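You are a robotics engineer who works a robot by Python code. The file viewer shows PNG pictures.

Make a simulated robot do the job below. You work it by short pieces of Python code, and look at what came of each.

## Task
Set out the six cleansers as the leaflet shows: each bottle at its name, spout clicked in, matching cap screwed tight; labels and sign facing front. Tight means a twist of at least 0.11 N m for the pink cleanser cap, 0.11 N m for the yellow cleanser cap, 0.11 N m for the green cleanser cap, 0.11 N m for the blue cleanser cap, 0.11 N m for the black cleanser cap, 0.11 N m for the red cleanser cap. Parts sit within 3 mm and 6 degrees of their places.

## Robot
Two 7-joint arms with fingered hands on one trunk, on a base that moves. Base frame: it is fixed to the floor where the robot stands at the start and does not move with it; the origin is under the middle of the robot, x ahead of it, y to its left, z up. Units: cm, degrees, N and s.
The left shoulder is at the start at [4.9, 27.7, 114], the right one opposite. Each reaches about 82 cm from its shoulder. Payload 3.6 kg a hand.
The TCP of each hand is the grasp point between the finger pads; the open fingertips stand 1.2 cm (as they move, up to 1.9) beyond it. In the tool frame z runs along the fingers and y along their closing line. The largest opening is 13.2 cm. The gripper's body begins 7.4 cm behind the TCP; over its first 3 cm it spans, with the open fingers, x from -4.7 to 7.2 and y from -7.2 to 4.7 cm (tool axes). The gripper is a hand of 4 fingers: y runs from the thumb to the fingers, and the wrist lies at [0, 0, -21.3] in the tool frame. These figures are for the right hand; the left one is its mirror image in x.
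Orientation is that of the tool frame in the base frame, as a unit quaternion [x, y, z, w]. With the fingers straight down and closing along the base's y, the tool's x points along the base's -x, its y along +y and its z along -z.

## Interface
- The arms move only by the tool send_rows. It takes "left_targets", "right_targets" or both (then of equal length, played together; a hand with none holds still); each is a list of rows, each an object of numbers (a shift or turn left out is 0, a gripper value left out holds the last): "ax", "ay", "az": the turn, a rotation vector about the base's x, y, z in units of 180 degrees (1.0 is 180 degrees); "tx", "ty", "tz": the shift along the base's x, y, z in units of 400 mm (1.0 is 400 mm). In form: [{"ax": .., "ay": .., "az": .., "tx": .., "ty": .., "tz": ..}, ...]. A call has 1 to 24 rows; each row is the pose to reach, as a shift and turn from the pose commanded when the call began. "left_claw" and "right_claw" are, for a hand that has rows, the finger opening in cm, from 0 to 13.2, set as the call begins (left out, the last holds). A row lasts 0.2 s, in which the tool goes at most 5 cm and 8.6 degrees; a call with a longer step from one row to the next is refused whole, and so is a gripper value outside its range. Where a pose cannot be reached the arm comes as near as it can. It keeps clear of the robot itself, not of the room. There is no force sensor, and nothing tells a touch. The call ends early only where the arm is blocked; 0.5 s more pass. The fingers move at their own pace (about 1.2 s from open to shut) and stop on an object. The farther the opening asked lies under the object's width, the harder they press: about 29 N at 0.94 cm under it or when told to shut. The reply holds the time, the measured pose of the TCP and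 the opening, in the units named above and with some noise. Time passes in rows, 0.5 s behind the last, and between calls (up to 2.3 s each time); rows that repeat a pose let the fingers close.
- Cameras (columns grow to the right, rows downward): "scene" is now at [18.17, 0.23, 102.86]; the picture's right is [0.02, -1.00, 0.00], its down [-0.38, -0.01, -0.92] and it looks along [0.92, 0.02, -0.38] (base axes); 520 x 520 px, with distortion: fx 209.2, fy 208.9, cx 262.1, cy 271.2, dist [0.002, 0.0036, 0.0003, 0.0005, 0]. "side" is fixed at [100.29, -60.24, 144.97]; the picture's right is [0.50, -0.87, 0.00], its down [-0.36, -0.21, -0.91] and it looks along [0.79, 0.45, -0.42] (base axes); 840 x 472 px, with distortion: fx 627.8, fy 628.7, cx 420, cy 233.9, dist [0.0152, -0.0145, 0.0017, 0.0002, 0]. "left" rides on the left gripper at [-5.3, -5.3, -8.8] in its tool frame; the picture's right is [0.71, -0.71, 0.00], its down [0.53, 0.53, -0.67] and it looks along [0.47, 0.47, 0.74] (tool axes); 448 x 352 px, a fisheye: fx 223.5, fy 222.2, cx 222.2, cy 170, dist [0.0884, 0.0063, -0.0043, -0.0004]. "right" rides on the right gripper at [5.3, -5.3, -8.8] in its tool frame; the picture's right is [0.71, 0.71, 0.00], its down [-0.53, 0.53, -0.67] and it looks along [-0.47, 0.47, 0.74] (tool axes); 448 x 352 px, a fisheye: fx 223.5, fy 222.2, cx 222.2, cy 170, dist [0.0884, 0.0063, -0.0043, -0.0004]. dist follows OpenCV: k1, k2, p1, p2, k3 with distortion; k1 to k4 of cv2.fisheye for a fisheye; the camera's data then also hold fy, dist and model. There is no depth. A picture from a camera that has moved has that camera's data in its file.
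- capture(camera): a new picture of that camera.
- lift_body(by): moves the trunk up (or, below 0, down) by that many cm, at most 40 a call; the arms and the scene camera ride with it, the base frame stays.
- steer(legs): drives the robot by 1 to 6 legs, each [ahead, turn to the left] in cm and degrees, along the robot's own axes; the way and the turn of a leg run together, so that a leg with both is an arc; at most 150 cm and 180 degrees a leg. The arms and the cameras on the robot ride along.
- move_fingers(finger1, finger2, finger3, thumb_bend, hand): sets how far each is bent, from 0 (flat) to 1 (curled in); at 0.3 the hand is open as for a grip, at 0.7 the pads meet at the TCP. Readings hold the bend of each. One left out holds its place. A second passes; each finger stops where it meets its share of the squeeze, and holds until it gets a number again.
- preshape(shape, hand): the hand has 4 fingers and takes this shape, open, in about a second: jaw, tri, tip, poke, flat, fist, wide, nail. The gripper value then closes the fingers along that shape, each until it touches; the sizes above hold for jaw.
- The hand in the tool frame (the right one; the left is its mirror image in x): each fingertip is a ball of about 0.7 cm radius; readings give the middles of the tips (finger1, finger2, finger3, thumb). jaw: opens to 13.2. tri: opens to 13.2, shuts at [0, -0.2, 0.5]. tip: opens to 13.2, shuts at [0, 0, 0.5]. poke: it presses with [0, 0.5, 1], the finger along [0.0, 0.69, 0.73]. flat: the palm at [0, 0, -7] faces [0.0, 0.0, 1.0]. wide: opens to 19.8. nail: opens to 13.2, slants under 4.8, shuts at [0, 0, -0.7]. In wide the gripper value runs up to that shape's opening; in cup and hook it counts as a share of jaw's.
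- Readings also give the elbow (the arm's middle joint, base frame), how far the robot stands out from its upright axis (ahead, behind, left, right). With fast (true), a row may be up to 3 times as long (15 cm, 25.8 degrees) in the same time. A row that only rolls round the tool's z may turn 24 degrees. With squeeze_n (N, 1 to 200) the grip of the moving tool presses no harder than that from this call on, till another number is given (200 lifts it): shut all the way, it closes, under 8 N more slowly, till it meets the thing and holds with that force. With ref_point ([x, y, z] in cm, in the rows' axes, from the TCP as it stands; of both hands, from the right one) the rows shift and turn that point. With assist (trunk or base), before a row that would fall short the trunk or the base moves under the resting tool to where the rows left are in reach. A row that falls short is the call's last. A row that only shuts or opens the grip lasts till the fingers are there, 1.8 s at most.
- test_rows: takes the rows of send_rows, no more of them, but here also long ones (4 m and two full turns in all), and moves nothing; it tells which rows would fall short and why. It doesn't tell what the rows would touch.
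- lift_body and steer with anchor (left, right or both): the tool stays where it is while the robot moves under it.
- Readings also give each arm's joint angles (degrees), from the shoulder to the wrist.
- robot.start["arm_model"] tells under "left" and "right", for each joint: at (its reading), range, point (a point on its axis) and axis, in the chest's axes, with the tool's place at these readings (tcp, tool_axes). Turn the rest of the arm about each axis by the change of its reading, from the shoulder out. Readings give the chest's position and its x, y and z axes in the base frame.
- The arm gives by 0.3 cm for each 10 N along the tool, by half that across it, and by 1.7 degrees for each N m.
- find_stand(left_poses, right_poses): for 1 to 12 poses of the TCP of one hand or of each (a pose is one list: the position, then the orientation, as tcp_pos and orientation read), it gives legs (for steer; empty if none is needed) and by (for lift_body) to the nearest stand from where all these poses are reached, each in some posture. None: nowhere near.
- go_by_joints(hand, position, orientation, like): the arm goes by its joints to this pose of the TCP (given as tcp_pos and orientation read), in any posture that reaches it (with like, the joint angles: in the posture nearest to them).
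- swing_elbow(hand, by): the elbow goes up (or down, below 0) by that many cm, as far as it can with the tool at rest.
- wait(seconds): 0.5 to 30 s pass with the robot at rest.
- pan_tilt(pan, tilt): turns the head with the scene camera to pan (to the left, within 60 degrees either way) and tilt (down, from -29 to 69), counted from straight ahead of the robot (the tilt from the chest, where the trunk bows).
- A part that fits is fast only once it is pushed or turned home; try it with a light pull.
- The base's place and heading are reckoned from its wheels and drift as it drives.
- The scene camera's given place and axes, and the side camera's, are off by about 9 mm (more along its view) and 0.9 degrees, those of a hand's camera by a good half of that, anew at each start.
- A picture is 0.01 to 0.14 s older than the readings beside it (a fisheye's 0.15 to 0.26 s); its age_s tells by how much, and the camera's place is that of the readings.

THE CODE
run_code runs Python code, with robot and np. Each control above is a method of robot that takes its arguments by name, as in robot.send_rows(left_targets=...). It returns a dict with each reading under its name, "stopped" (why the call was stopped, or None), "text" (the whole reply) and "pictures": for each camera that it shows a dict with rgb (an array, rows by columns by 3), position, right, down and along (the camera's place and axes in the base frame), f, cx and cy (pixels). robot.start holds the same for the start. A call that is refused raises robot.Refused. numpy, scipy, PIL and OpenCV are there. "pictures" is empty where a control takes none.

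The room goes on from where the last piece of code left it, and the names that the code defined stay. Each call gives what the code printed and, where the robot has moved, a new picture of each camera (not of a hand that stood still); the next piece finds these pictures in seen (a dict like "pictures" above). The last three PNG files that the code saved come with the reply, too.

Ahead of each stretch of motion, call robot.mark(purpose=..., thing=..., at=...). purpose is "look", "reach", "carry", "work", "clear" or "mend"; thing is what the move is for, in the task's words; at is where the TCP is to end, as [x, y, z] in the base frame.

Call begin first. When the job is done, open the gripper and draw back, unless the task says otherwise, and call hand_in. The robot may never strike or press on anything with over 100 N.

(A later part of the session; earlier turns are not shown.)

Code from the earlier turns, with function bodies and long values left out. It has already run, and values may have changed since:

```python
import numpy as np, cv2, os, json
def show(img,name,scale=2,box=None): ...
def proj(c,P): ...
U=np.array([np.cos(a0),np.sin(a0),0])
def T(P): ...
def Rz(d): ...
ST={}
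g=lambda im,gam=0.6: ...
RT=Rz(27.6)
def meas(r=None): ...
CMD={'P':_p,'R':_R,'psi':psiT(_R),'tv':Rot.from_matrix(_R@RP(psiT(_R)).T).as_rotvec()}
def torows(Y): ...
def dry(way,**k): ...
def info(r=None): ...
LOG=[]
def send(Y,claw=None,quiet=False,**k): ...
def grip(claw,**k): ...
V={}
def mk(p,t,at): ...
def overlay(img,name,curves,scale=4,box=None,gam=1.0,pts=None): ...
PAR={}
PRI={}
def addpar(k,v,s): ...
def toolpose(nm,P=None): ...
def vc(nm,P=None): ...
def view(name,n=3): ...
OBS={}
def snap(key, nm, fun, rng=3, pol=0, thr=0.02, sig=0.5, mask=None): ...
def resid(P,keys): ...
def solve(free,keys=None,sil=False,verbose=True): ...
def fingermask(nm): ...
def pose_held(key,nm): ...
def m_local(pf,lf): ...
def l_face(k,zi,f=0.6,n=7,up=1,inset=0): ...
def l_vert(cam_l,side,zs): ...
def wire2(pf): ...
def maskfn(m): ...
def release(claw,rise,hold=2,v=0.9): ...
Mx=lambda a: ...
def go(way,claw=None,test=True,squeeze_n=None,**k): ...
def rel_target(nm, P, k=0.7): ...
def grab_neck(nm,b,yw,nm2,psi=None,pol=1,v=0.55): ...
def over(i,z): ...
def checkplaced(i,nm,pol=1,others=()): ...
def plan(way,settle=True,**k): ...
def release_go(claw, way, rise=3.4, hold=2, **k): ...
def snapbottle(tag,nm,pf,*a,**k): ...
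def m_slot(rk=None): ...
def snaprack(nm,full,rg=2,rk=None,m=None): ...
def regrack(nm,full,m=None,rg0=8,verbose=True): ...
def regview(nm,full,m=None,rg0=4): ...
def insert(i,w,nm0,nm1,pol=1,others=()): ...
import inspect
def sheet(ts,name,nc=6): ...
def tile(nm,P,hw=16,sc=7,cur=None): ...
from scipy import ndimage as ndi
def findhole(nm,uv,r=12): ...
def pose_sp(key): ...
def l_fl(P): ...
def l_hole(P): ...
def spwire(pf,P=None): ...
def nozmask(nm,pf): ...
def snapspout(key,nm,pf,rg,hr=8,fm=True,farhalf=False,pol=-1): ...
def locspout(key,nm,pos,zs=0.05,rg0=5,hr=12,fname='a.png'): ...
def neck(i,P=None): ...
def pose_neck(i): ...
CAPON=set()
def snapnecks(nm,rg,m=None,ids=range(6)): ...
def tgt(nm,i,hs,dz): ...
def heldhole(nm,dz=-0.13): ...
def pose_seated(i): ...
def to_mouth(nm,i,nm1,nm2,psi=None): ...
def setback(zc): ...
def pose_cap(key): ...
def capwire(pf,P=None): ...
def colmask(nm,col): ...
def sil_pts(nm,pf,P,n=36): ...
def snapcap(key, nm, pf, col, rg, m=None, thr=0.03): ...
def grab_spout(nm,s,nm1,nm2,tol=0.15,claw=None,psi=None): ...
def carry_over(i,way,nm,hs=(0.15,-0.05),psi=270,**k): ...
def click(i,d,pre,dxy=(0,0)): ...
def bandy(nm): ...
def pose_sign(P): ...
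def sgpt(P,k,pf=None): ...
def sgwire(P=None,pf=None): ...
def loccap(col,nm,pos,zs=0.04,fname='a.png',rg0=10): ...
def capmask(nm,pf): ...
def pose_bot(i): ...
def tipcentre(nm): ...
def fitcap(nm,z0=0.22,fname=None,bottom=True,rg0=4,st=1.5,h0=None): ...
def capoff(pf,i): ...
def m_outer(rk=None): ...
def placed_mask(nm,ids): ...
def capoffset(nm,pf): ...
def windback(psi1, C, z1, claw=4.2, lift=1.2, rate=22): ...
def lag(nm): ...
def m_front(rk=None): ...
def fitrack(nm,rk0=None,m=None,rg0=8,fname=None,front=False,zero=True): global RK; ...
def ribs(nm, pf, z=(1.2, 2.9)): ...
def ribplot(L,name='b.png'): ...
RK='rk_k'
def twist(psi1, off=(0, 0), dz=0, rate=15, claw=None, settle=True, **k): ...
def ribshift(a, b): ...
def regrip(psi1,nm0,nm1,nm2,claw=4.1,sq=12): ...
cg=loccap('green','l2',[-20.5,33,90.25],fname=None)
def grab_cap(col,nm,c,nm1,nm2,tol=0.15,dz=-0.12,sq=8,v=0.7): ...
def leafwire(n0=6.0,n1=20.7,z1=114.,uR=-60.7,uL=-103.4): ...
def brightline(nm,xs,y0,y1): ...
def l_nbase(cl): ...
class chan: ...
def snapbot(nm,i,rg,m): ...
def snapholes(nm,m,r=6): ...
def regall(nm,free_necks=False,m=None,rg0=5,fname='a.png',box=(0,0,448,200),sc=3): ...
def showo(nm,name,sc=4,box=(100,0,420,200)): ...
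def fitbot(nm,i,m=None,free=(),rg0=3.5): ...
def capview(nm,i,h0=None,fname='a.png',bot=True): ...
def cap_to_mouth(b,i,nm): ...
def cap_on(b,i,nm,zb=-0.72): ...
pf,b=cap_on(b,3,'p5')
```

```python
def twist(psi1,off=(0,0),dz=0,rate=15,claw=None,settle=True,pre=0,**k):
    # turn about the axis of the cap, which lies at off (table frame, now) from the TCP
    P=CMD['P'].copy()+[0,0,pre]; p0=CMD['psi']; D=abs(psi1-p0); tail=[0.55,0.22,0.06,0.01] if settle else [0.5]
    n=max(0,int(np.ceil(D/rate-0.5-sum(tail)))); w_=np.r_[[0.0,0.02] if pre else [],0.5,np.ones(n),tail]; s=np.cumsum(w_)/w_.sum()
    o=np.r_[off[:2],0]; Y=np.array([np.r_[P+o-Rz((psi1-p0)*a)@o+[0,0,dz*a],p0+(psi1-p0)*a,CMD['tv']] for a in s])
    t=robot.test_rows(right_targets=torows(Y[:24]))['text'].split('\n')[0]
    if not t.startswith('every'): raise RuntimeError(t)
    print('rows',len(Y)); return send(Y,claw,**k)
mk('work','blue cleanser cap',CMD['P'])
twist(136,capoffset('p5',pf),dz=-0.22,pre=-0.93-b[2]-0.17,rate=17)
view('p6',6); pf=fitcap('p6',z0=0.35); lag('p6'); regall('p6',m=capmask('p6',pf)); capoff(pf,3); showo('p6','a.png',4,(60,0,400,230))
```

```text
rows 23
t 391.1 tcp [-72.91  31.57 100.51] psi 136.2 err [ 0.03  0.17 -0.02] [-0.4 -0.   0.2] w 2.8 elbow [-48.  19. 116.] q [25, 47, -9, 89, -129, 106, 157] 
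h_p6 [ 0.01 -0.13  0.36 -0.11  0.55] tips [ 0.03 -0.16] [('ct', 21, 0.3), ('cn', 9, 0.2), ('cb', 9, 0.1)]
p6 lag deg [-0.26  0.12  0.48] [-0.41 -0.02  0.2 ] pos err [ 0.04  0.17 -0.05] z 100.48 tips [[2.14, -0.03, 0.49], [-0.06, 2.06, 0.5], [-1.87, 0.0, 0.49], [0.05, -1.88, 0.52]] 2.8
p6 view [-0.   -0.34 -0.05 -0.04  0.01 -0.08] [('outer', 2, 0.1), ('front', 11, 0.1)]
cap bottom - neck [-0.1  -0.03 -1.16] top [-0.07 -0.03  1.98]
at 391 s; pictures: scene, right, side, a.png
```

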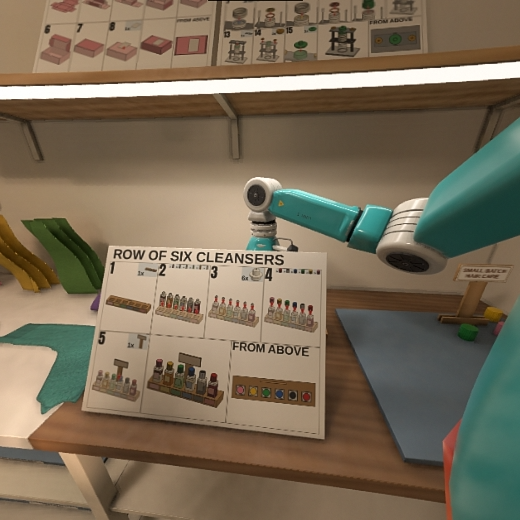

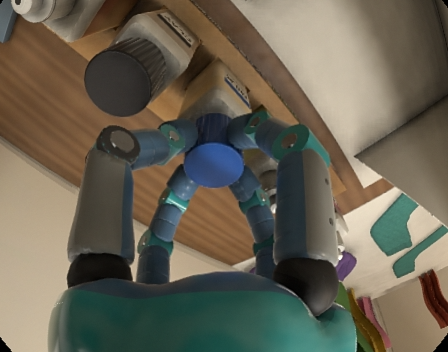

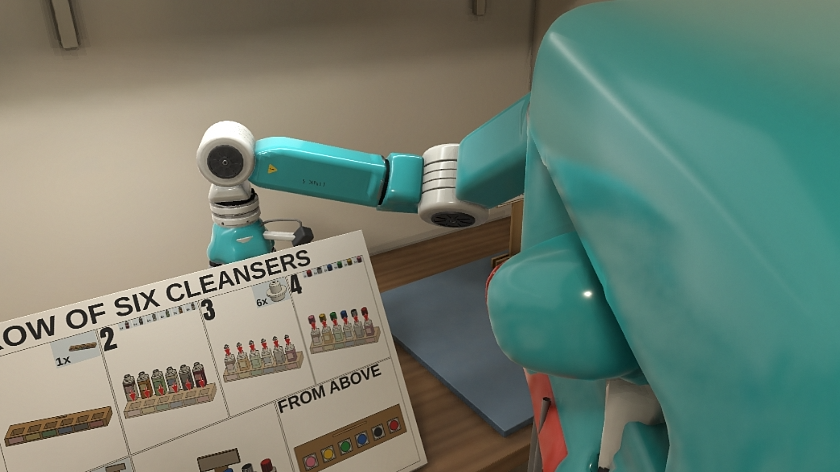

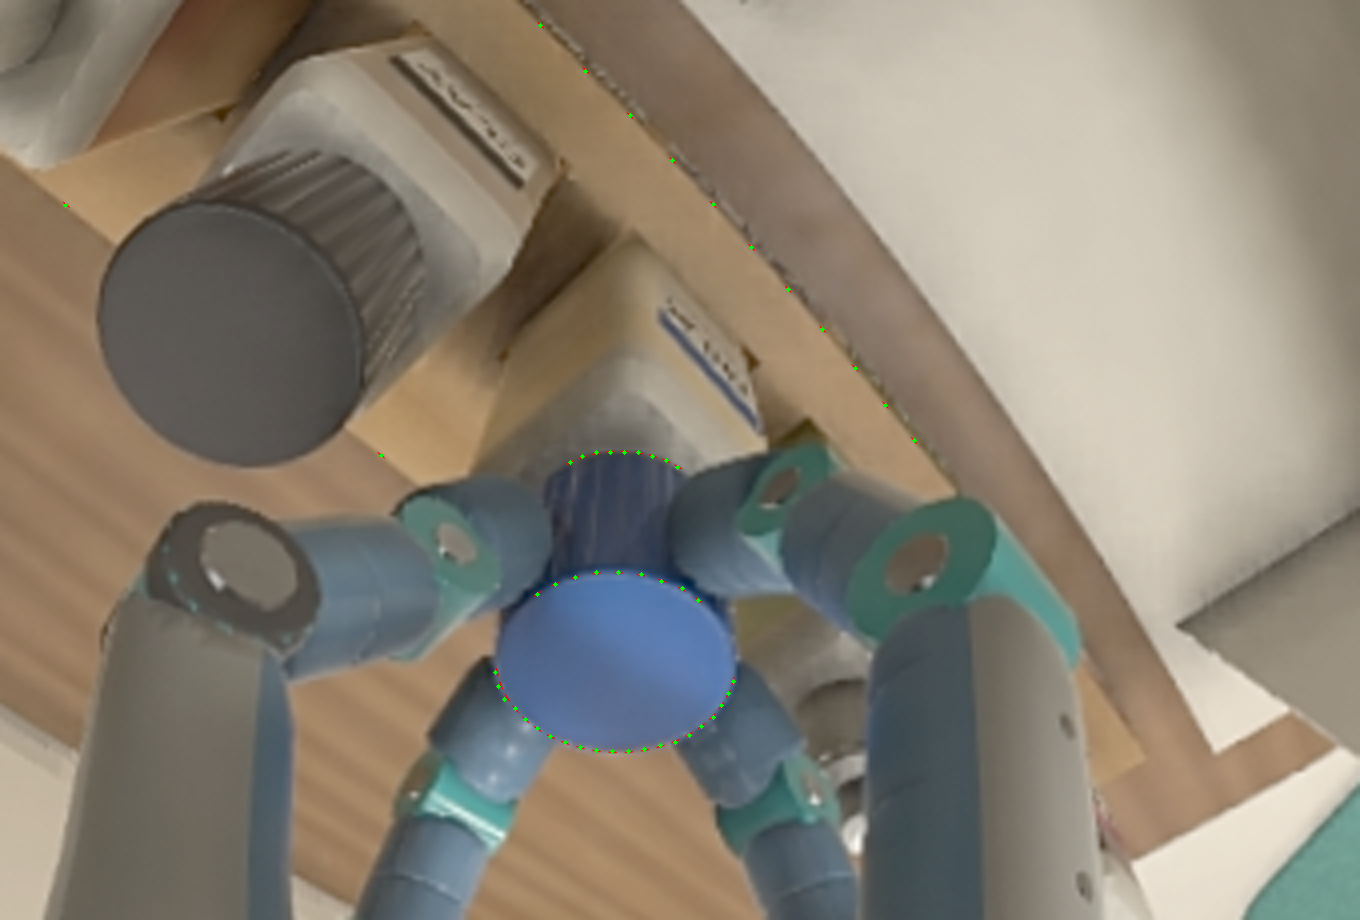

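```python
def regrip(psi1,nm0,nm1,nm2,claw=3.9,sq=8):
    pf=pose_held('h_'+nm0,nm0); C=CMD['P'][:2]+capoffset(nm0,pf); z1=meas()[0][2]+PAR['h_'+nm0][2]-0.22
    windback(psi1,C,z1,claw)
    view(nm1,4); pf=fitcap(nm1,h0=[0,0,0.25,0,0,0],rg0=6); o=capoffset(nm1,pf); print('off',o)
    if np.abs(o).max()>0.45 or not -0.05<PAR['h_'+nm1][2]<0.55: raise RuntimeError('off')
    if np.abs(o).max()>0.22: send(np.array([np.r_[CMD['P']+np.r_[o,0],CMD['psi'],CMD['tv']]]))
    grip(0,squeeze_n=sq); view(nm2,6); pf=fitcap(nm2,z0=0.28); return capoffset(nm2,pf)
off=regrip(418,'p6','p7','p8')
twist(142,off,dz=-0.3,rate=17)
view('p9',10); pf=fitcap('p9',z0=0.35); lag('p9')
twist(137,capoffset('p9',pf),rate=3)
view('p10',10); pf=fitcap('p10',z0=0.35); lag('p10'); ribshift('p9','p10'); regall('p10',m=capmask('p10',pf)); capoff(pf,3)
```

```text
rows 22 max step 21.230769230769283
t 396.5 tcp [-73.04  31.64 100.64] psi 57.9 err [-0.02  0.33 -0.01] [-0.1 -0.  -0.1] w 3.87 elbow [-45.  24. 126.] q [38, 68, -44, 90, -104, 83, -113] 
h_p7 [0.18 0.07 0.19 0.01 0.92] tips [ 0.03 -0.05] [('ct', 21, 0.3), ('cn', 9, 0.3), ('cb', 9, 0.1)]
off [-0.04 -0.19]
t 397.5 tcp [-73.06  31.63 100.65] psi 57.9 err [-0.03  0.32 -0.  ] [-0.1 -0.  -0.1] w 2.75 elbow [-45.  24. 126.] q [38, 68, -44, 90, -104, 83, -113] 
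h_p8 [0.12 0.11 0.18 0.46 1.1 ] tips [0.13 0.05] [('ct', 21, 0.3), ('cn', 9, 0.1), ('cb', 9, 0.1)]
rows 20
t 402.0 tcp [-73.17  31.36 100.47] psi 142.6 err [-0.01  0.22  0.12] [-0.2 -0.3  0.6] w 2.7 elbow [-47.  20. 117.] q [25, 49, -13, 89, -126, 104, 153] 
h_p9 [0.12 0.06 0.27 0.15 0.85] tips [0.12 0.06] [('ct', 21, 0.2), ('cn', 9, 0.2), ('cb', 9, 0.2)]
p9 lag deg [-0.17 -0.25  0.71] [-0.16 -0.3   0.65] pos err [-0.11  0.27  0.01] z 100.37 tips [[1.99, -0.01, 0.49], [0.06, 1.88, 0.44], [-1.9, -0.01, 0.53], [0.08, -2.14, 0.49]] 2.7
rows 6
t 403.7 tcp [-73.11  31.37 100.43] psi 137.9 err [0.04 0.22 0.08] [-0.3 -0.2  0.9] w 2.79 elbow [-47.  20. 117.] q [25, 49, -12, 89, -127, 104, 157] 
h_p10 [0.09 0.03 0.29 0.58 0.82] tips [0.14 0.04] [('ct', 21, 0.3), ('cn', 9, 0.2), ('cb', 9, 0.2)]
p10 lag deg [-0.14 -0.26  0.86] [-0.27 -0.24  0.95] pos err [0.06 0.26 0.02] z 100.37 tips [[1.99, -0.01, 0.49], [0.06, 1.88, 0.44], [-1.85, 0.07, 0.5], [0.08, -2.14, 0.49]] 2.79
rib shift deg 3.5 corr 0.95 at 0: -0.22
p10 view [-0.   -0.35 -0.08 -0.04  0.01 -0.03] [('outer', 2, 0.1), ('front', 10, 0.1)]
cap bottom - neck [-0.09 -0.1  -1.37] top [-0.09 -0.14  1.77]
at 404 s; pictures: scene, side, b.png
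```

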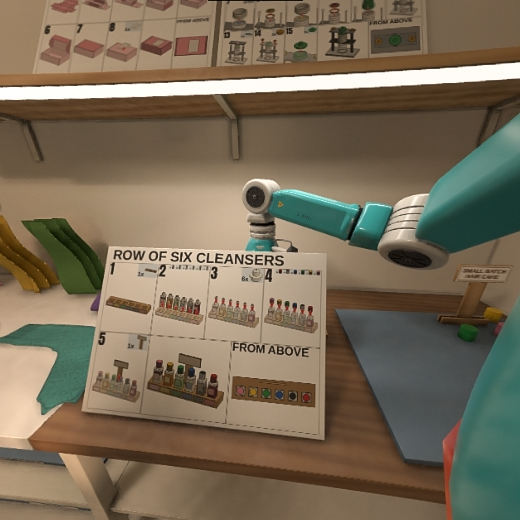

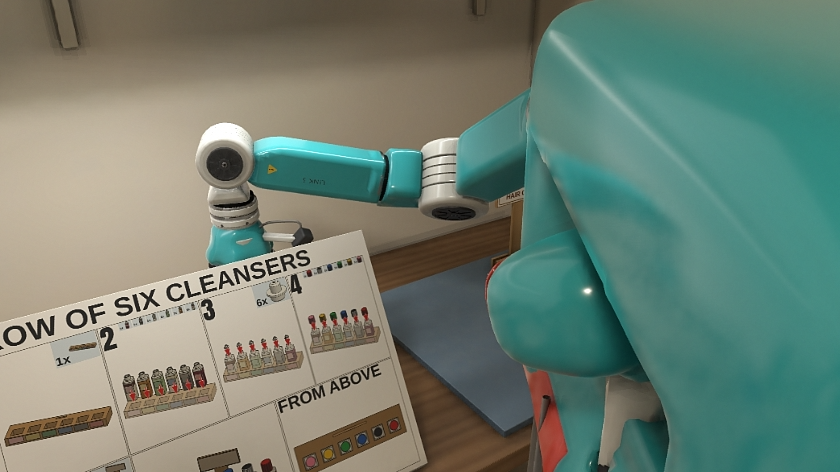

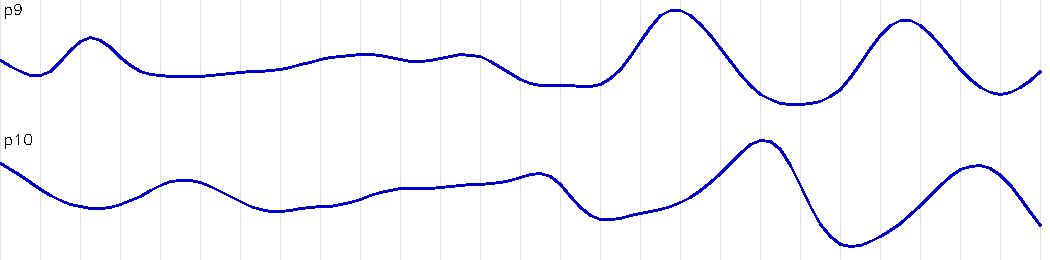

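```python
CAPON.add(3)
mk('reach','green cleanser cap',(cg[0],cg[1],90.1))
def unhand(claw,way,rise=3.0,**k):
    # fingers open only a little while the hand rises clear of the neighbours
    y=np.r_[CMD['P'][:2],meas()[0][2],CMD['psi'],CMD['tv']]
    way=[(y[0],y[1],y[2]+rise*0.6,y[3]+1),(y[0]+0.5,y[1],y[2]+rise,y[3]+4)]+list(way); k.setdefault('vs',0.9)
    t=dry(way,**k)
    if not t.startswith('every'): raise RuntimeError(t)
    Y=plan(way,**k); Y=np.r_[[y+np.r_[0,0,0.05,0.5,0,0,0]],Y]; k0=int(np.argmax(Y[:,2]>y[2]+rise-0.3))+1; print('rows',len(Y))
    return Y,k0
way=[(-60,31,104.2,155),(-42,30.5,101,172),(cg[0]-5,cg[1]-1.5,95,180),(cg[0]-0.1,cg[1]-0.1,93.2,180)]
Y,k0=unhand(3.8,way,v=3.4); send(Y,3.9)
view('q0'); c=loccap('green','q0',np.r_[cg[:2],90.22],zs=0.01)
show(g(V['q0']['rgb'],0.7),'b.png',2.5)
```

```text
rows 22
t 408.4 tcp [-20.46  32.84  93.14] psi 180.0 err [ 0.06  0.14 -0.06] [ 0.1 -0.   0. ] w 3.8 elbow [-20.   5. 124.] q [-45, 59, 31, 70, -103, 72, 52] 
cgreen [-20.49  33.23  90.22] 25 rms 0.44
at 408 s; pictures: scene, right, side, a.png, b.png
```

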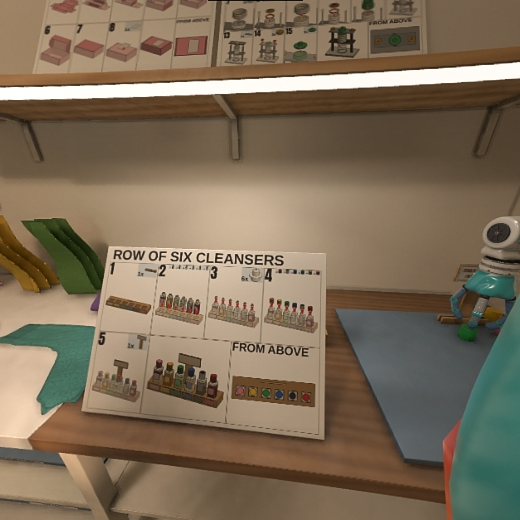

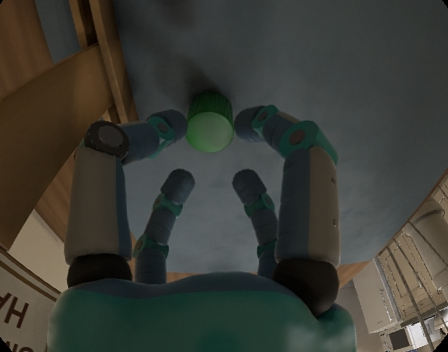

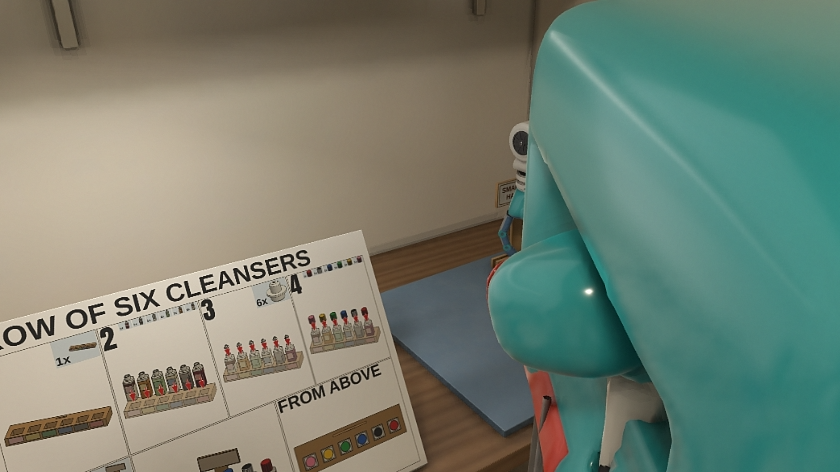

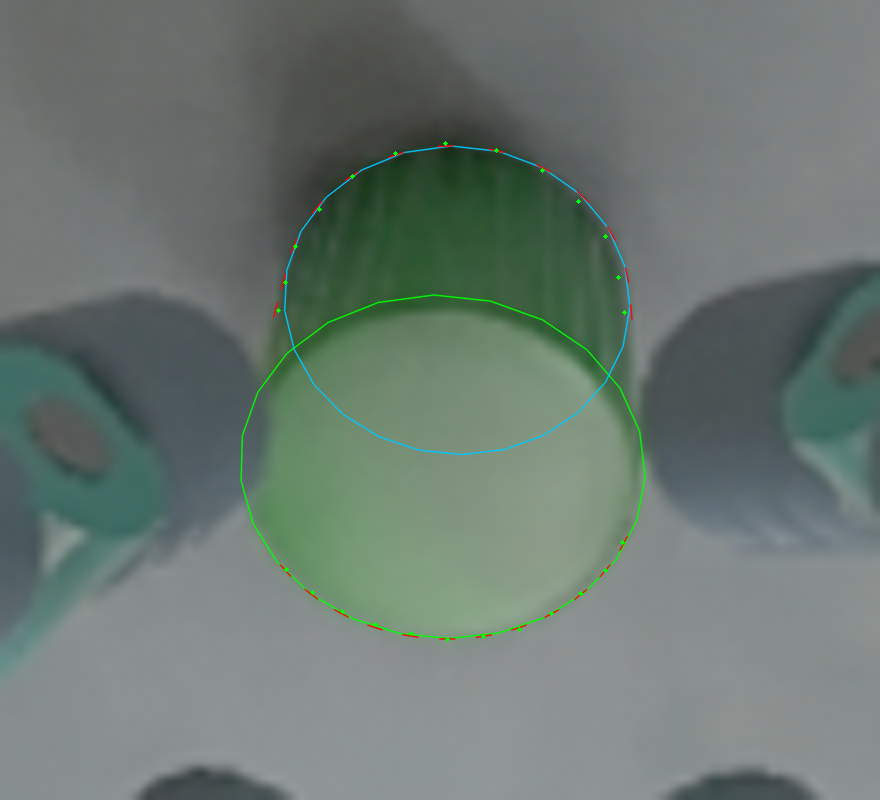

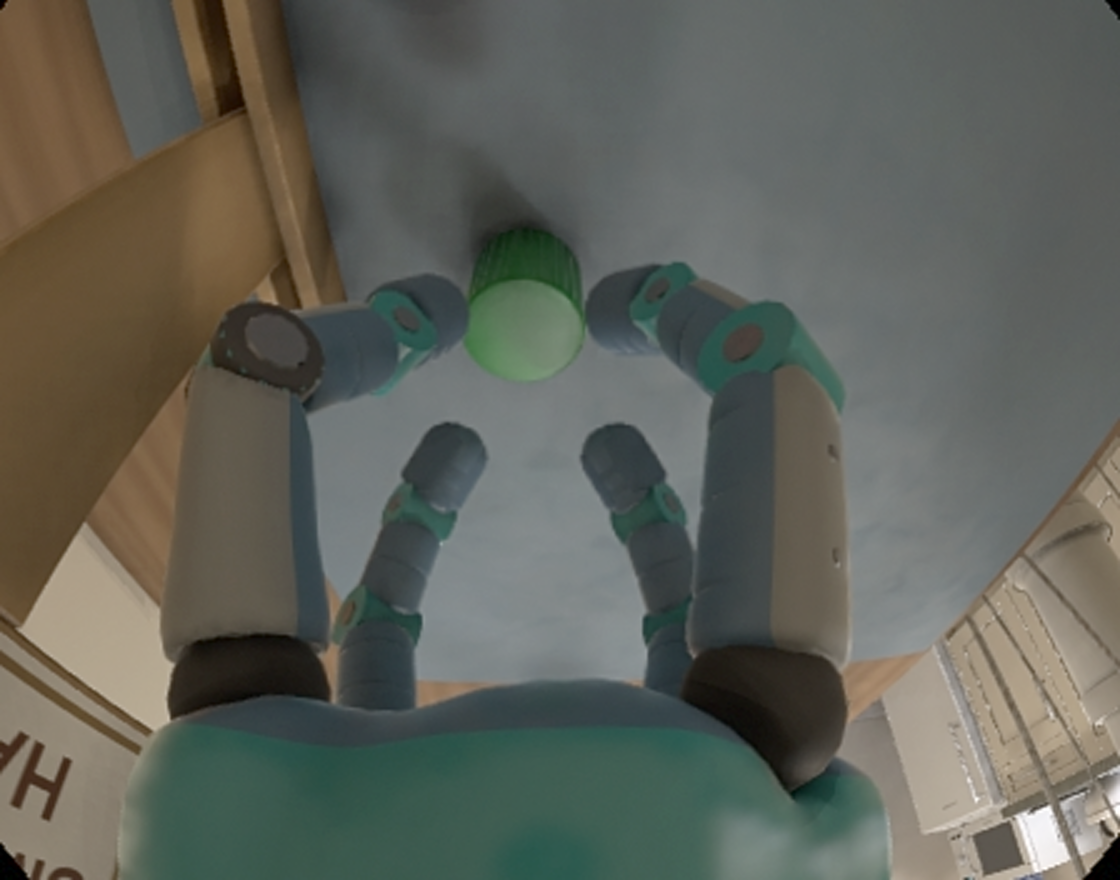

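```python
def grab_cap(col,nm,c,nm1,nm2,tol=0.15,dz=-0.08,sq=8,v=0.7,claw=None):
    psi=CMD['psi']; tv=CMD['tv']; c=np.r_[c[:2],90.22]
    t=rel_target(nm,[c[0],c[1],c[2]+dz]); go([(t[0],t[1],t[2]+1.8,psi,tv),(t[0],t[1],t[2],psi,tv)],v=v,w=3,claw=claw)
    view(nm1); c2=loccap(col,nm1,c,zs=0.02,fname='b.png',rg0=6); d=c2-toolpose(nm1)[0]+[0,0,dz]; print('cap-tcp',d)
    if np.abs(d).max()>0.6: raise RuntimeError('off')
    if np.abs(d).max()>tol: send(np.array([np.r_[CMD['P']+d*[1.1,1.1,1],psi,tv]]))
    grip(0,squeeze_n=sq); print(ST['right_fingertips'])
    view(nm2,5); return fitcap(nm2,z0=0.27,fname='a.png')
pf=grab_cap('green','q0',c,'q1','q2',claw=4.7,v=0.65)
```

```text
rows 8
t 410.3 tcp [-20.49  33.17  90.2 ] psi 179.8 err [-0.03  0.14  0.01] [ 0.1 -0.1 -0.2] w 4.55 elbow [-21.   6. 122.] q [-40, 58, 28, 65, -105, 70, 49] 
cgreen [-20.77  32.94  90.22] 27 rms 0.52
cap-tcp [-0.27 -0.28  0.04]
t 411.1 tcp [-20.76  32.87  90.21] psi 179.8 err [ 0.    0.14 -0.02] [ 0.1 -0.1 -0.2] w 4.55 elbow [-21.   6. 122.] q [-40, 57, 28, 67, -105, 70, 50] 
t 412.4 tcp [-20.78  32.87  90.22] psi 179.8 err [-0.02  0.14 -0.01] [ 0.1 -0.1 -0.2] w 2.73 elbow [-21.   6. 122.] q [-40, 57, 28, 67, -105, 70, 50] 
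[[2.03, 0.04, 0.54], [-0.01, 1.94, 0.45], [-1.92, 0.0, 0.47], [0.04, -1.85, 0.45]]
h_q2 [-0.04 -0.04  0.25  1.08 -1.57] tips [ 0.01 -0.07] [('ct', 21, 0.2), ('cn', 9, 0.2), ('cb', 3, 1.0)]
at 412 s; pictures: scene, right, side, b.png, a.png
```

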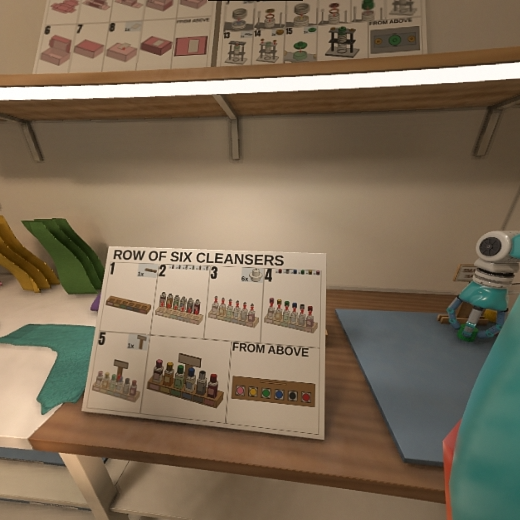

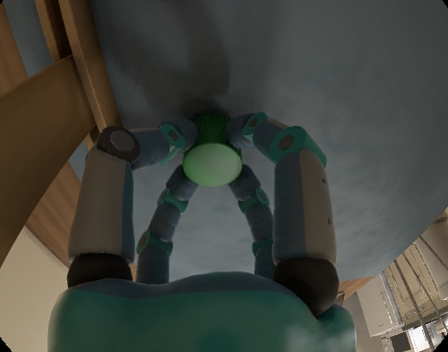

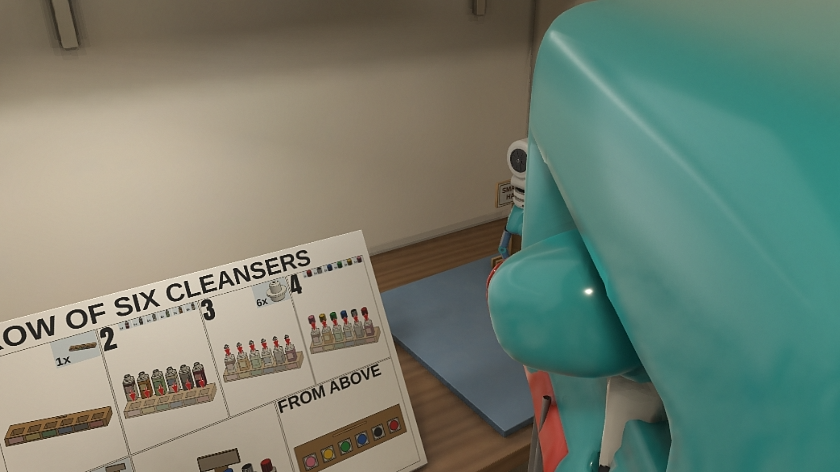

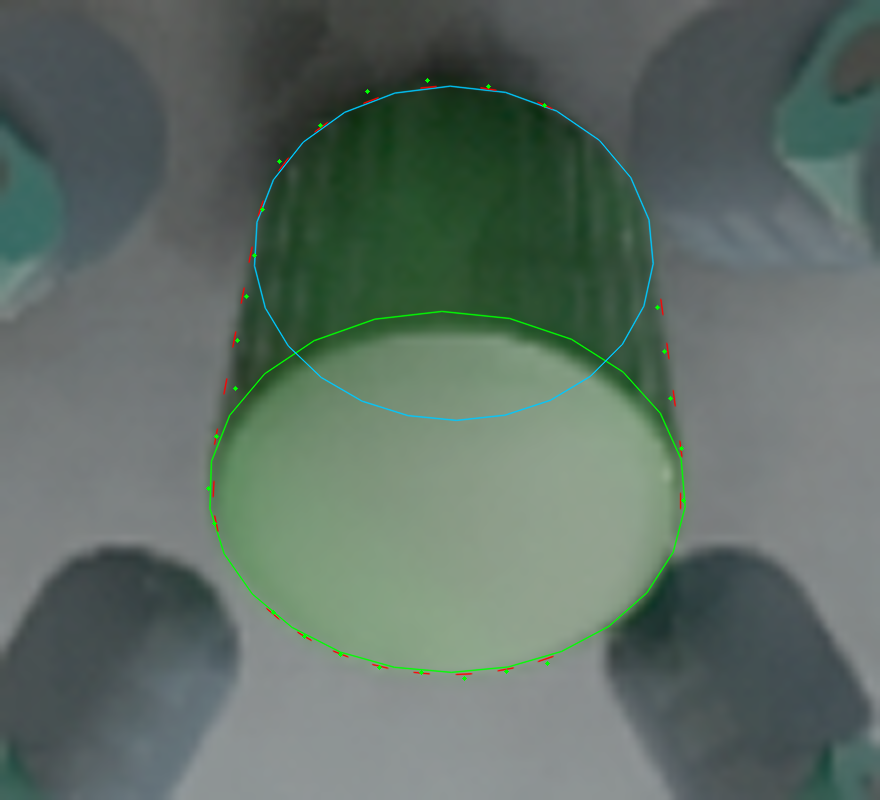

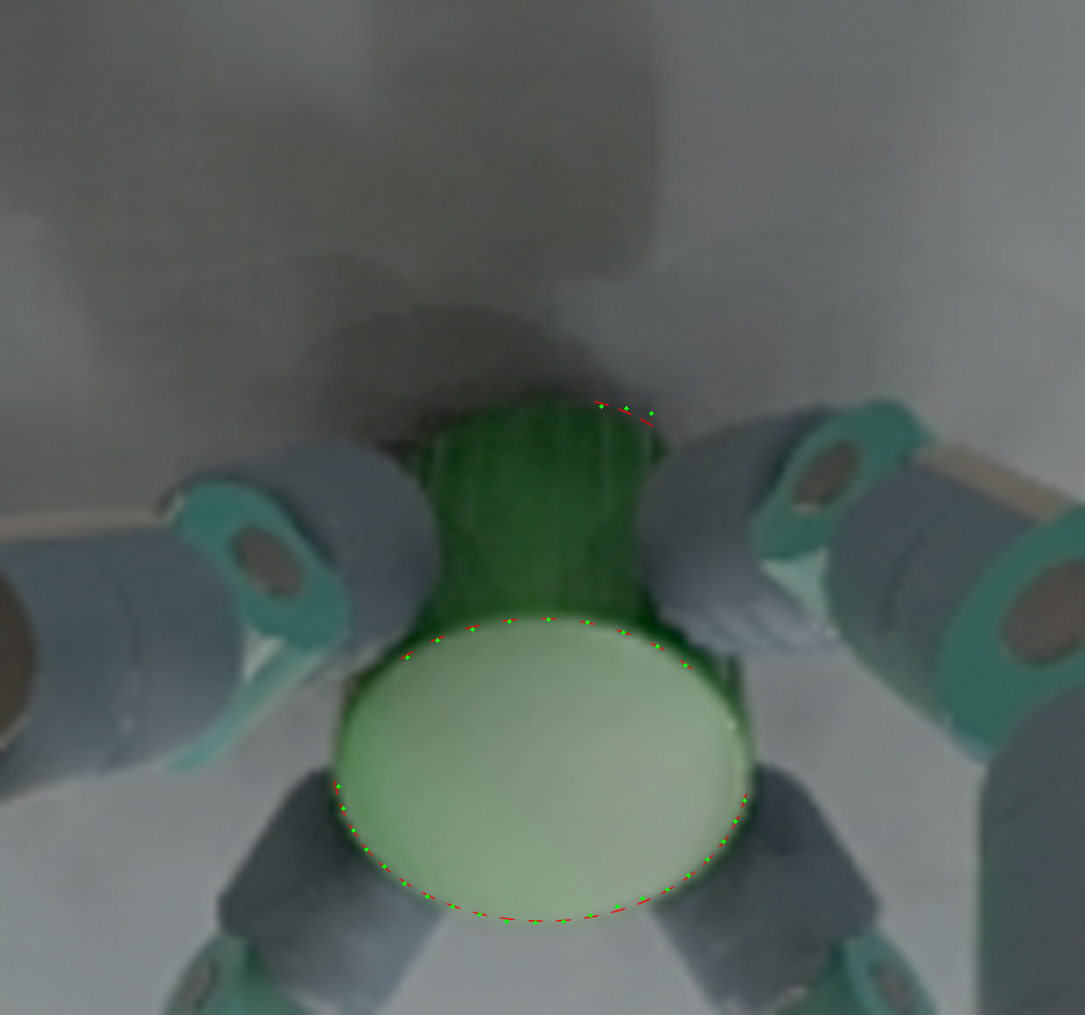

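```python
info()
for i in range(6): print(i,neck(i))
```

```text
t 412.4 tcp [-20.78  32.87  90.22] psi 179.8 err [-0.02  0.14 -0.01] [ 0.1 -0.1 -0.2] w 2.73 elbow [-21.   6. 122.] q [-40, 57, 28, 67, -105, 70, 50] 
0 [-91.66  31.18  98.82]
1 [-85.4   31.15  98.81]
2 [-79.2   31.09  98.81]
3 [-72.92  31.16  98.81]
4 [-66.86  30.96  98.83]
5 [-60.58  30.91  98.81]
at 412 s; pictures: none, as the robot has not moved
```

```python
for c,s in LOG[-32:]:
    print(round(s['t'],1),c['P'].round(1),round(float(c['psi']),0),'el',T(s['right_elbow']).round(),np.round(s['right_joint angles']).astype(int).tolist(),s['right_width'])
```

```text
335.0 [-66.8  31.  100.3] 140.0 el [-39.  22. 125.] [20, 72, -27, 98, -107, 86, 162] 2.58
339.4 [-66.9  31.1 100.7] 400.0 el [-40.  23. 129.] [30, 79, -44, 99, -100, 76, -95] 4.13
340.5 [-66.9  31.1 100.7] 400.0 el [-40.  23. 129.] [30, 79, -44, 99, -100, 76, -95] 2.61
343.0 [-66.9  31.4 100.4] 270.0 el [-40.  23. 127.] [26, 76, -36, 97, -103, 81, 33] 2.61
343.9 [-66.9  31.4 100.4] 266.0 el [-40.  23. 127.] [26, 76, -36, 98, -103, 81, 37] 2.61
346.4 [-66.7  31.3 100.3] 180.0 el [-40.  22. 125.] [21, 72, -28, 97, -107, 86, 122] 2.6
348.1 [-66.7  31.1 100.3] 145.0 el [-39.  22. 124.] [20, 70, -25, 98, -108, 88, 156] 2.6
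349.8 [-66.7  31.1 100.3] 140.0 el [-40.  22. 124.] [19, 70, -24, 98, -109, 88, 161] 2.66
354.9 [-66.9  31.2 100.4] 400.0 el [-40.  23. 129.] [29, 79, -42, 98, -100, 77, -96] 4.08
356.0 [-66.9  31.2 100.4] 400.0 el [-40.  23. 129.] [29, 79, -42, 98, -100, 77, -96] 2.68
358.9 [-66.9  31.3 100.2] 275.0 el [-39.  23. 127.] [25, 75, -36, 98, -103, 81, 28] 2.67
360.6 [-66.9  31.3 100.2] 270.0 el [-39.  23. 126.] [24, 75, -34, 98, -104, 82, 33] 2.61
362.5 [-66.8  31.3 100.2] 245.0 el [-40.  22. 126.] [23, 74, -32, 98, -105, 83, 57] 2.61
364.2 [-66.8  31.3 100.2] 240.0 el [-40.  22. 126.] [23, 74, -32, 98, -105, 83, 62] 2.61
365.9 [-66.8  31.3 100.2] 225.0 el [-39.  22. 126.] [23, 73, -31, 97, -105, 84, 76] 2.64
367.6 [-66.7  31.3 100.2] 220.0 el [-40.  22. 126.] [22, 73, -30, 98, -106, 84, 82] 2.68
373.3 [-22.5  22.2  93.4] 290.0 el [-30.  17. 143.] [50, 111, -146, 99, 25, 12, -130] 4.76
375.0 [-22.7  22.1  90.1] 290.0 el [-32.  19. 139.] [33, 104, -134, 95, 50, 14, -150] 4.76
376.4 [-22.7  22.1  90.1] 290.0 el [-31.  19. 139.] [33, 104, -134, 95, 50, 14, -150] 2.74
381.7 [-72.9  31.  104. ] 418.0 el [-45.  24. 127.] [36, 69, -37, 94, -104, 89, -112] 2.74
382.4 [-73.  31. 104.] 418.0 el [-45.  24. 127.] [36, 69, -37, 93, -104, 89, -112] 2.74
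384.1 [-73.1  31.2 102.4] 418.0 el [-45.  24. 126.] [36, 68, -38, 91, -105, 87, -113] 2.74
386.0 [-72.9  31.3 101. ] 418.0 el [-45.  24. 125.] [35, 67, -39, 90, -106, 86, -114] 2.75
391.1 [-72.9  31.4 100.5] 136.0 el [-48.  19. 116.] [25, 47, -9, 89, -129, 106, 157] 2.8
396.5 [-73.   31.3 100.7] 418.0 el [-45.  24. 126.] [38, 68, -44, 90, -104, 83, -113] 3.87
397.5 [-73.   31.3 100.7] 418.0 el [-45.  24. 126.] [38, 68, -44, 90, -104, 83, -113] 2.75
402.0 [-73.2  31.1 100.4] 142.0 el [-47.  20. 117.] [25, 49, -13, 89, -126, 104, 153] 2.7
403.7 [-73.2  31.1 100.4] 137.0 el [-47.  20. 117.] [25, 49, -12, 89, -127, 104, 157] 2.79
408.4 [-20.5  32.7  93.2] 180.0 el [-20.   5. 124.] [-45, 59, 31, 70, -103, 72, 52] 3.8
410.3 [-20.5  33.   90.2] 180.0 el [-21.   6. 122.] [-40, 58, 28, 65, -105, 70, 49] 4.55
411.1 [-20.8  32.7  90.2] 180.0 el [-21.   6. 122.] [-40, 57, 28, 67, -105, 70, 50] 4.55
412.4 [-20.8  32.7  90.2] 180.0 el [-21.   6. 122.] [-40, 57, 28, 67, -105, 70, 50] 2.73
at 412 s; pictures: none, as the robot has not moved
```

```python
N=neck(2)+[0.0,0.1,0]
way=[(-20.9,32.6,92.2,181),(-24,31.5,96,192),(-34,30.5,101.5,232),(-47,30.7,105.5,295),(-60,31,105.8,345),(-73,31.1,105.6,392),(N[0]+0.6,N[1],104.9,404),(N[0],N[1],104.0,405)]
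print(dry(way,v=4.0,w=8.4,vs=1.0,ve=0.8), len(plan(way,v=4.0,w=8.4,vs=1.0,ve=0.8)))
```

```text
every row is in reach 35
at 412 s; pictures: scene, side
```

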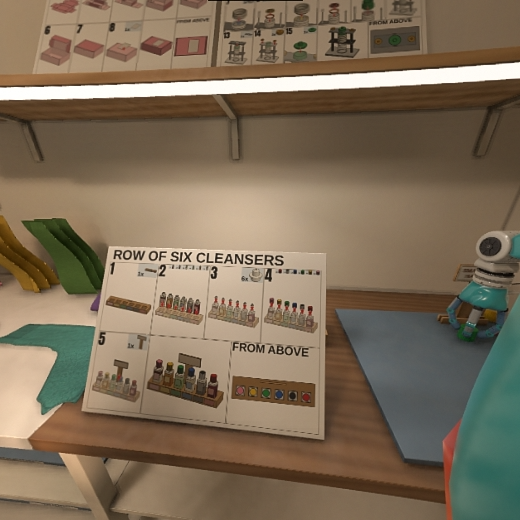

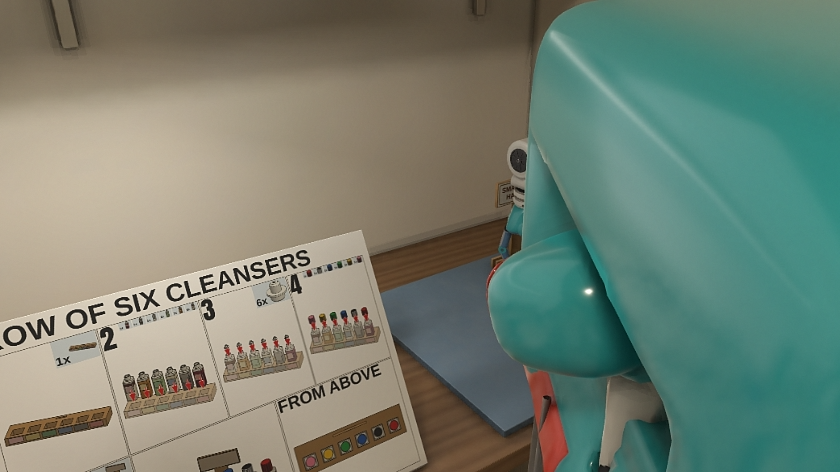

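```python
mk('carry','green cleanser cap',(neck(2)[0],neck(2)[1],101.0))
go(way,v=4.0,w=8.4,vs=1.0,ve=0.8)
i=2; nm='q3'
view(nm,5); pf=fitcap(nm,z0=0.3); regall(nm,m=capmask(nm,pf)); fitbot(nm,i); b=capoff(pf,i)
showo(nm,'a.png',4,(90,10,370,220))
```

```text
rows 35
t 420.4 tcp [  -79.2  16691.6    103.95] psi 44.7 err [   -0.   16660.41    -0.05] [ 0.   0.  -0.3] w 2.71 elbow [  -51. 16430.   124.] q [44, 58, -38, 82, -110, 94, -100] 
h_q3 [-0.01 -0.04  0.27  0.42  1.33] tips [ 0.01 -0.07] [('ct', 21, 0.2), ('cn', 9, 0.2), ('cb', 9, 0.2)]
q3 view [0. 0. 0. 0. 0. 0.] []
N 2 [0. 0. 0.] [0.] []
cap bottom - neck [    0.1  18030.61     2.16] top [    0.03 18030.56     5.3 ]
at 420 s; pictures: scene, right, side, a.png
```

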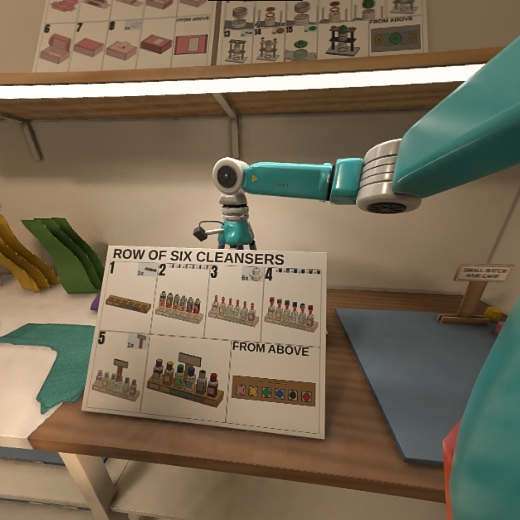

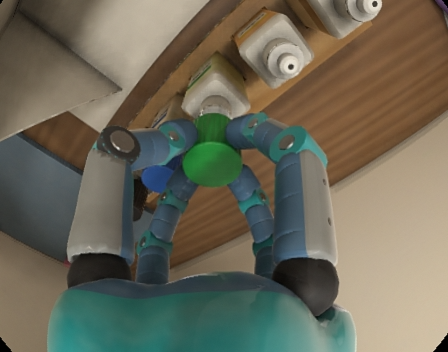

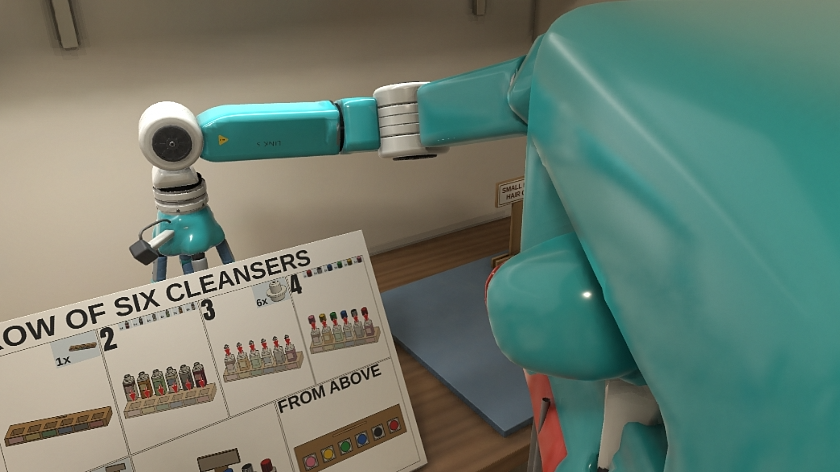

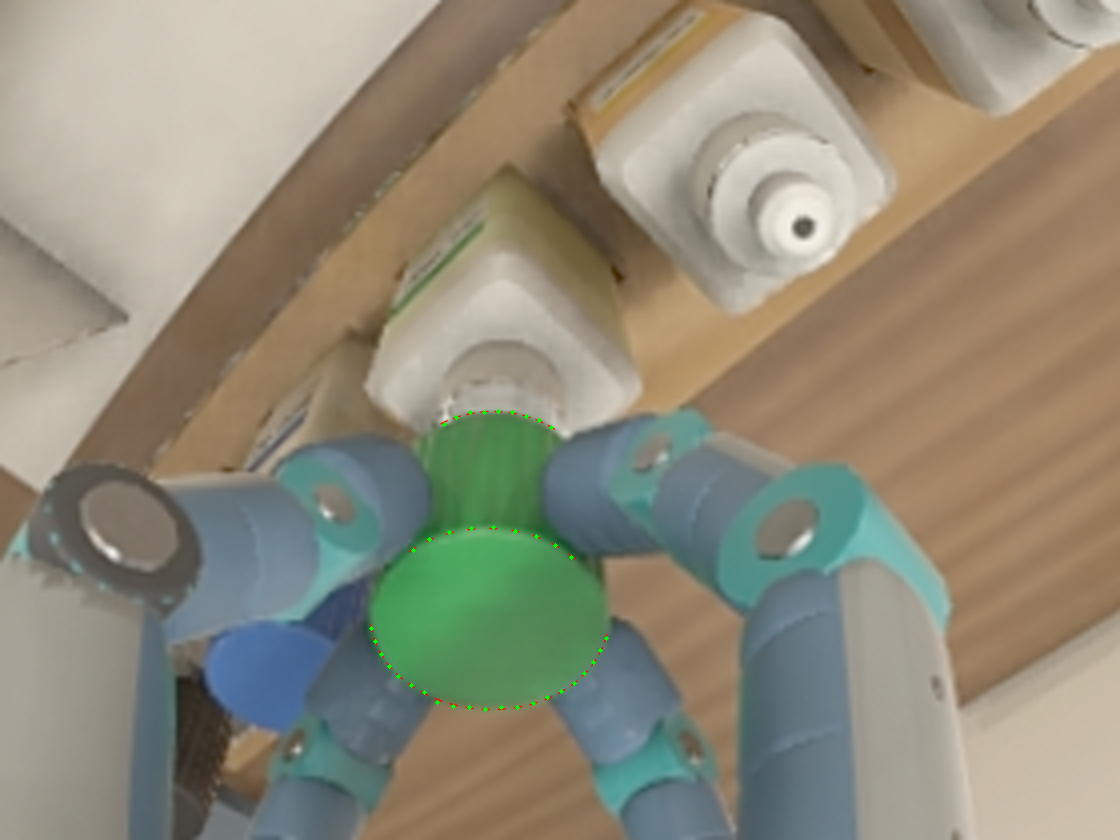

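```python
N=RT[1].copy(); print(N,U,N@U, np.allclose(RT[0],U))
info()
i=2; nm='q3'
view(nm,5); pf=fitcap(nm,z0=0.3); regall(nm,m=capmask(nm,pf)); fitbot(nm,i); b=capoff(pf,i)
showo(nm,'a.png',4,(90,10,370,220))
```

```text
[0.46 0.89 0.  ] [ 0.89 -0.46  0.  ] -5.755589321309251e-18 True
t 420.4 tcp [-79.2   31.3  103.95] psi 44.7 err [-0.    0.11 -0.05] [ 0.   0.  -0.3] w 2.71 elbow [-51.  23. 124.] q [44, 58, -38, 82, -110, 94, -100] 
h_q3 [-0.01 -0.04  0.27  0.36  1.35] tips [ 0.01 -0.07] [('ct', 21, 0.2), ('cn', 9, 0.2), ('cb', 9, 0.2)]
q3 view [-0.03 -0.36 -0.03 -0.03 -0.01  0.16] [('outer', 8, 0.1), ('front', 13, 0.3), ('q1', 2, 0.2)]
N 2 [ 0.02  0.01 -0.01] [-0.34] [('t.b0', 6, 1.2), ('t.b3', 7, 1.1), ('t.v-1', 12, 0.5), ('t.v1', 12, 0.4), ('t.n', 13, 0.1)]
cap bottom - neck [ 0.04 -0.04  2.13] top [-0.03 -0.08  5.28]
at 420 s; pictures: a.png
```

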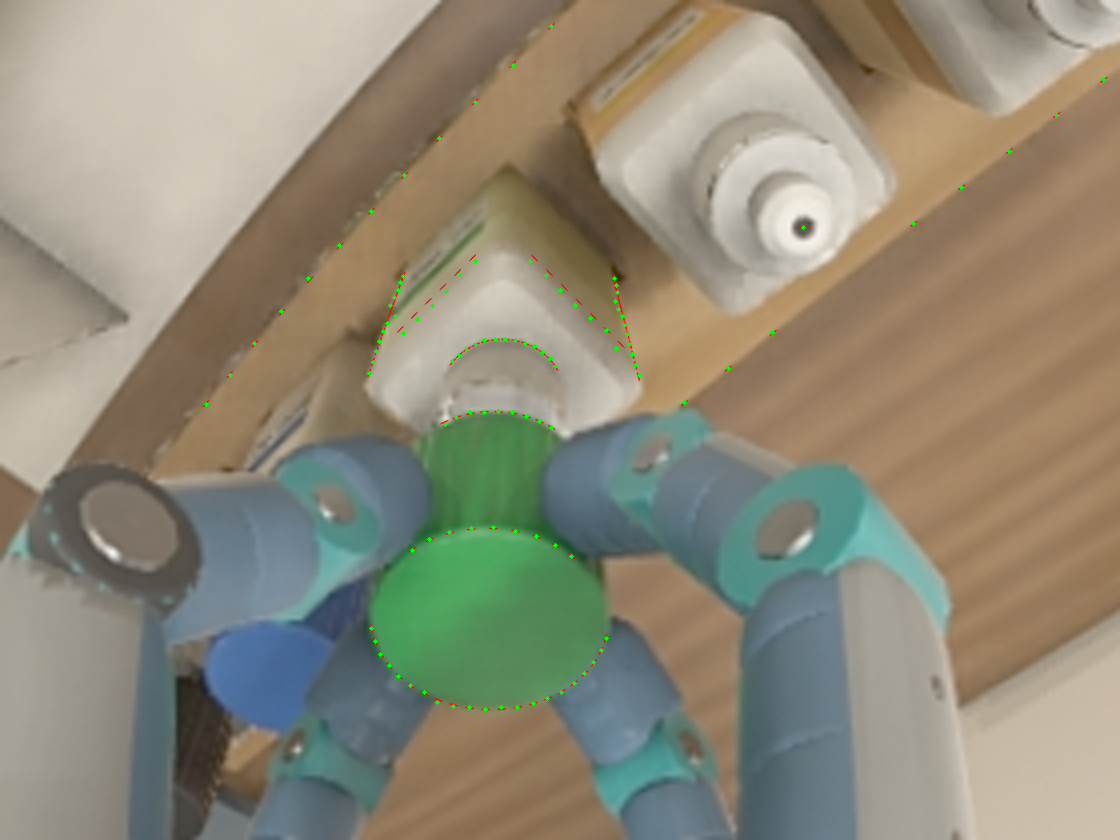

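```python
mk('carry','green cleanser cap',(neck(2)[0],neck(2)[1],101.0))
pf,b=cap_to_mouth(b,2,'q4')
```

```text
rows 6
t 422.1 tcp [-79.26  31.49 102.32] psi 44.7 err [-0.02  0.27 -0.1 ] [ 0.   0.  -0.3] w 2.71 elbow [-51.  23. 124.] q [44, 57, -39, 81, -111, 92, -101] 
h_q4 [-0.01 -0.04  0.27  0.57  1.27] tips [ 0.01 -0.07] [('ct', 21, 0.2), ('cn', 9, 0.2), ('cb', 9, 0.1)]
q4 view [-0.08 -0.28 -0.13 -0.01 -0.01  0.23] [('outer', 7, 0.1), ('front', 12, 0.3), ('q1', 2, 0.4)]
N 2 [ 0.06  0.02 -0.  ] [-0.88] [('t.b0', 6, 1.0), ('t.b3', 7, 0.9), ('t.v-1', 11, 0.2), ('t.v1', 12, 0.5), ('t.n', 13, 0.1)]
cap bottom - neck [-0.04  0.07  0.63] top [-0.12  0.04  3.78]
at 422 s; pictures: scene, right, side, a.png
```

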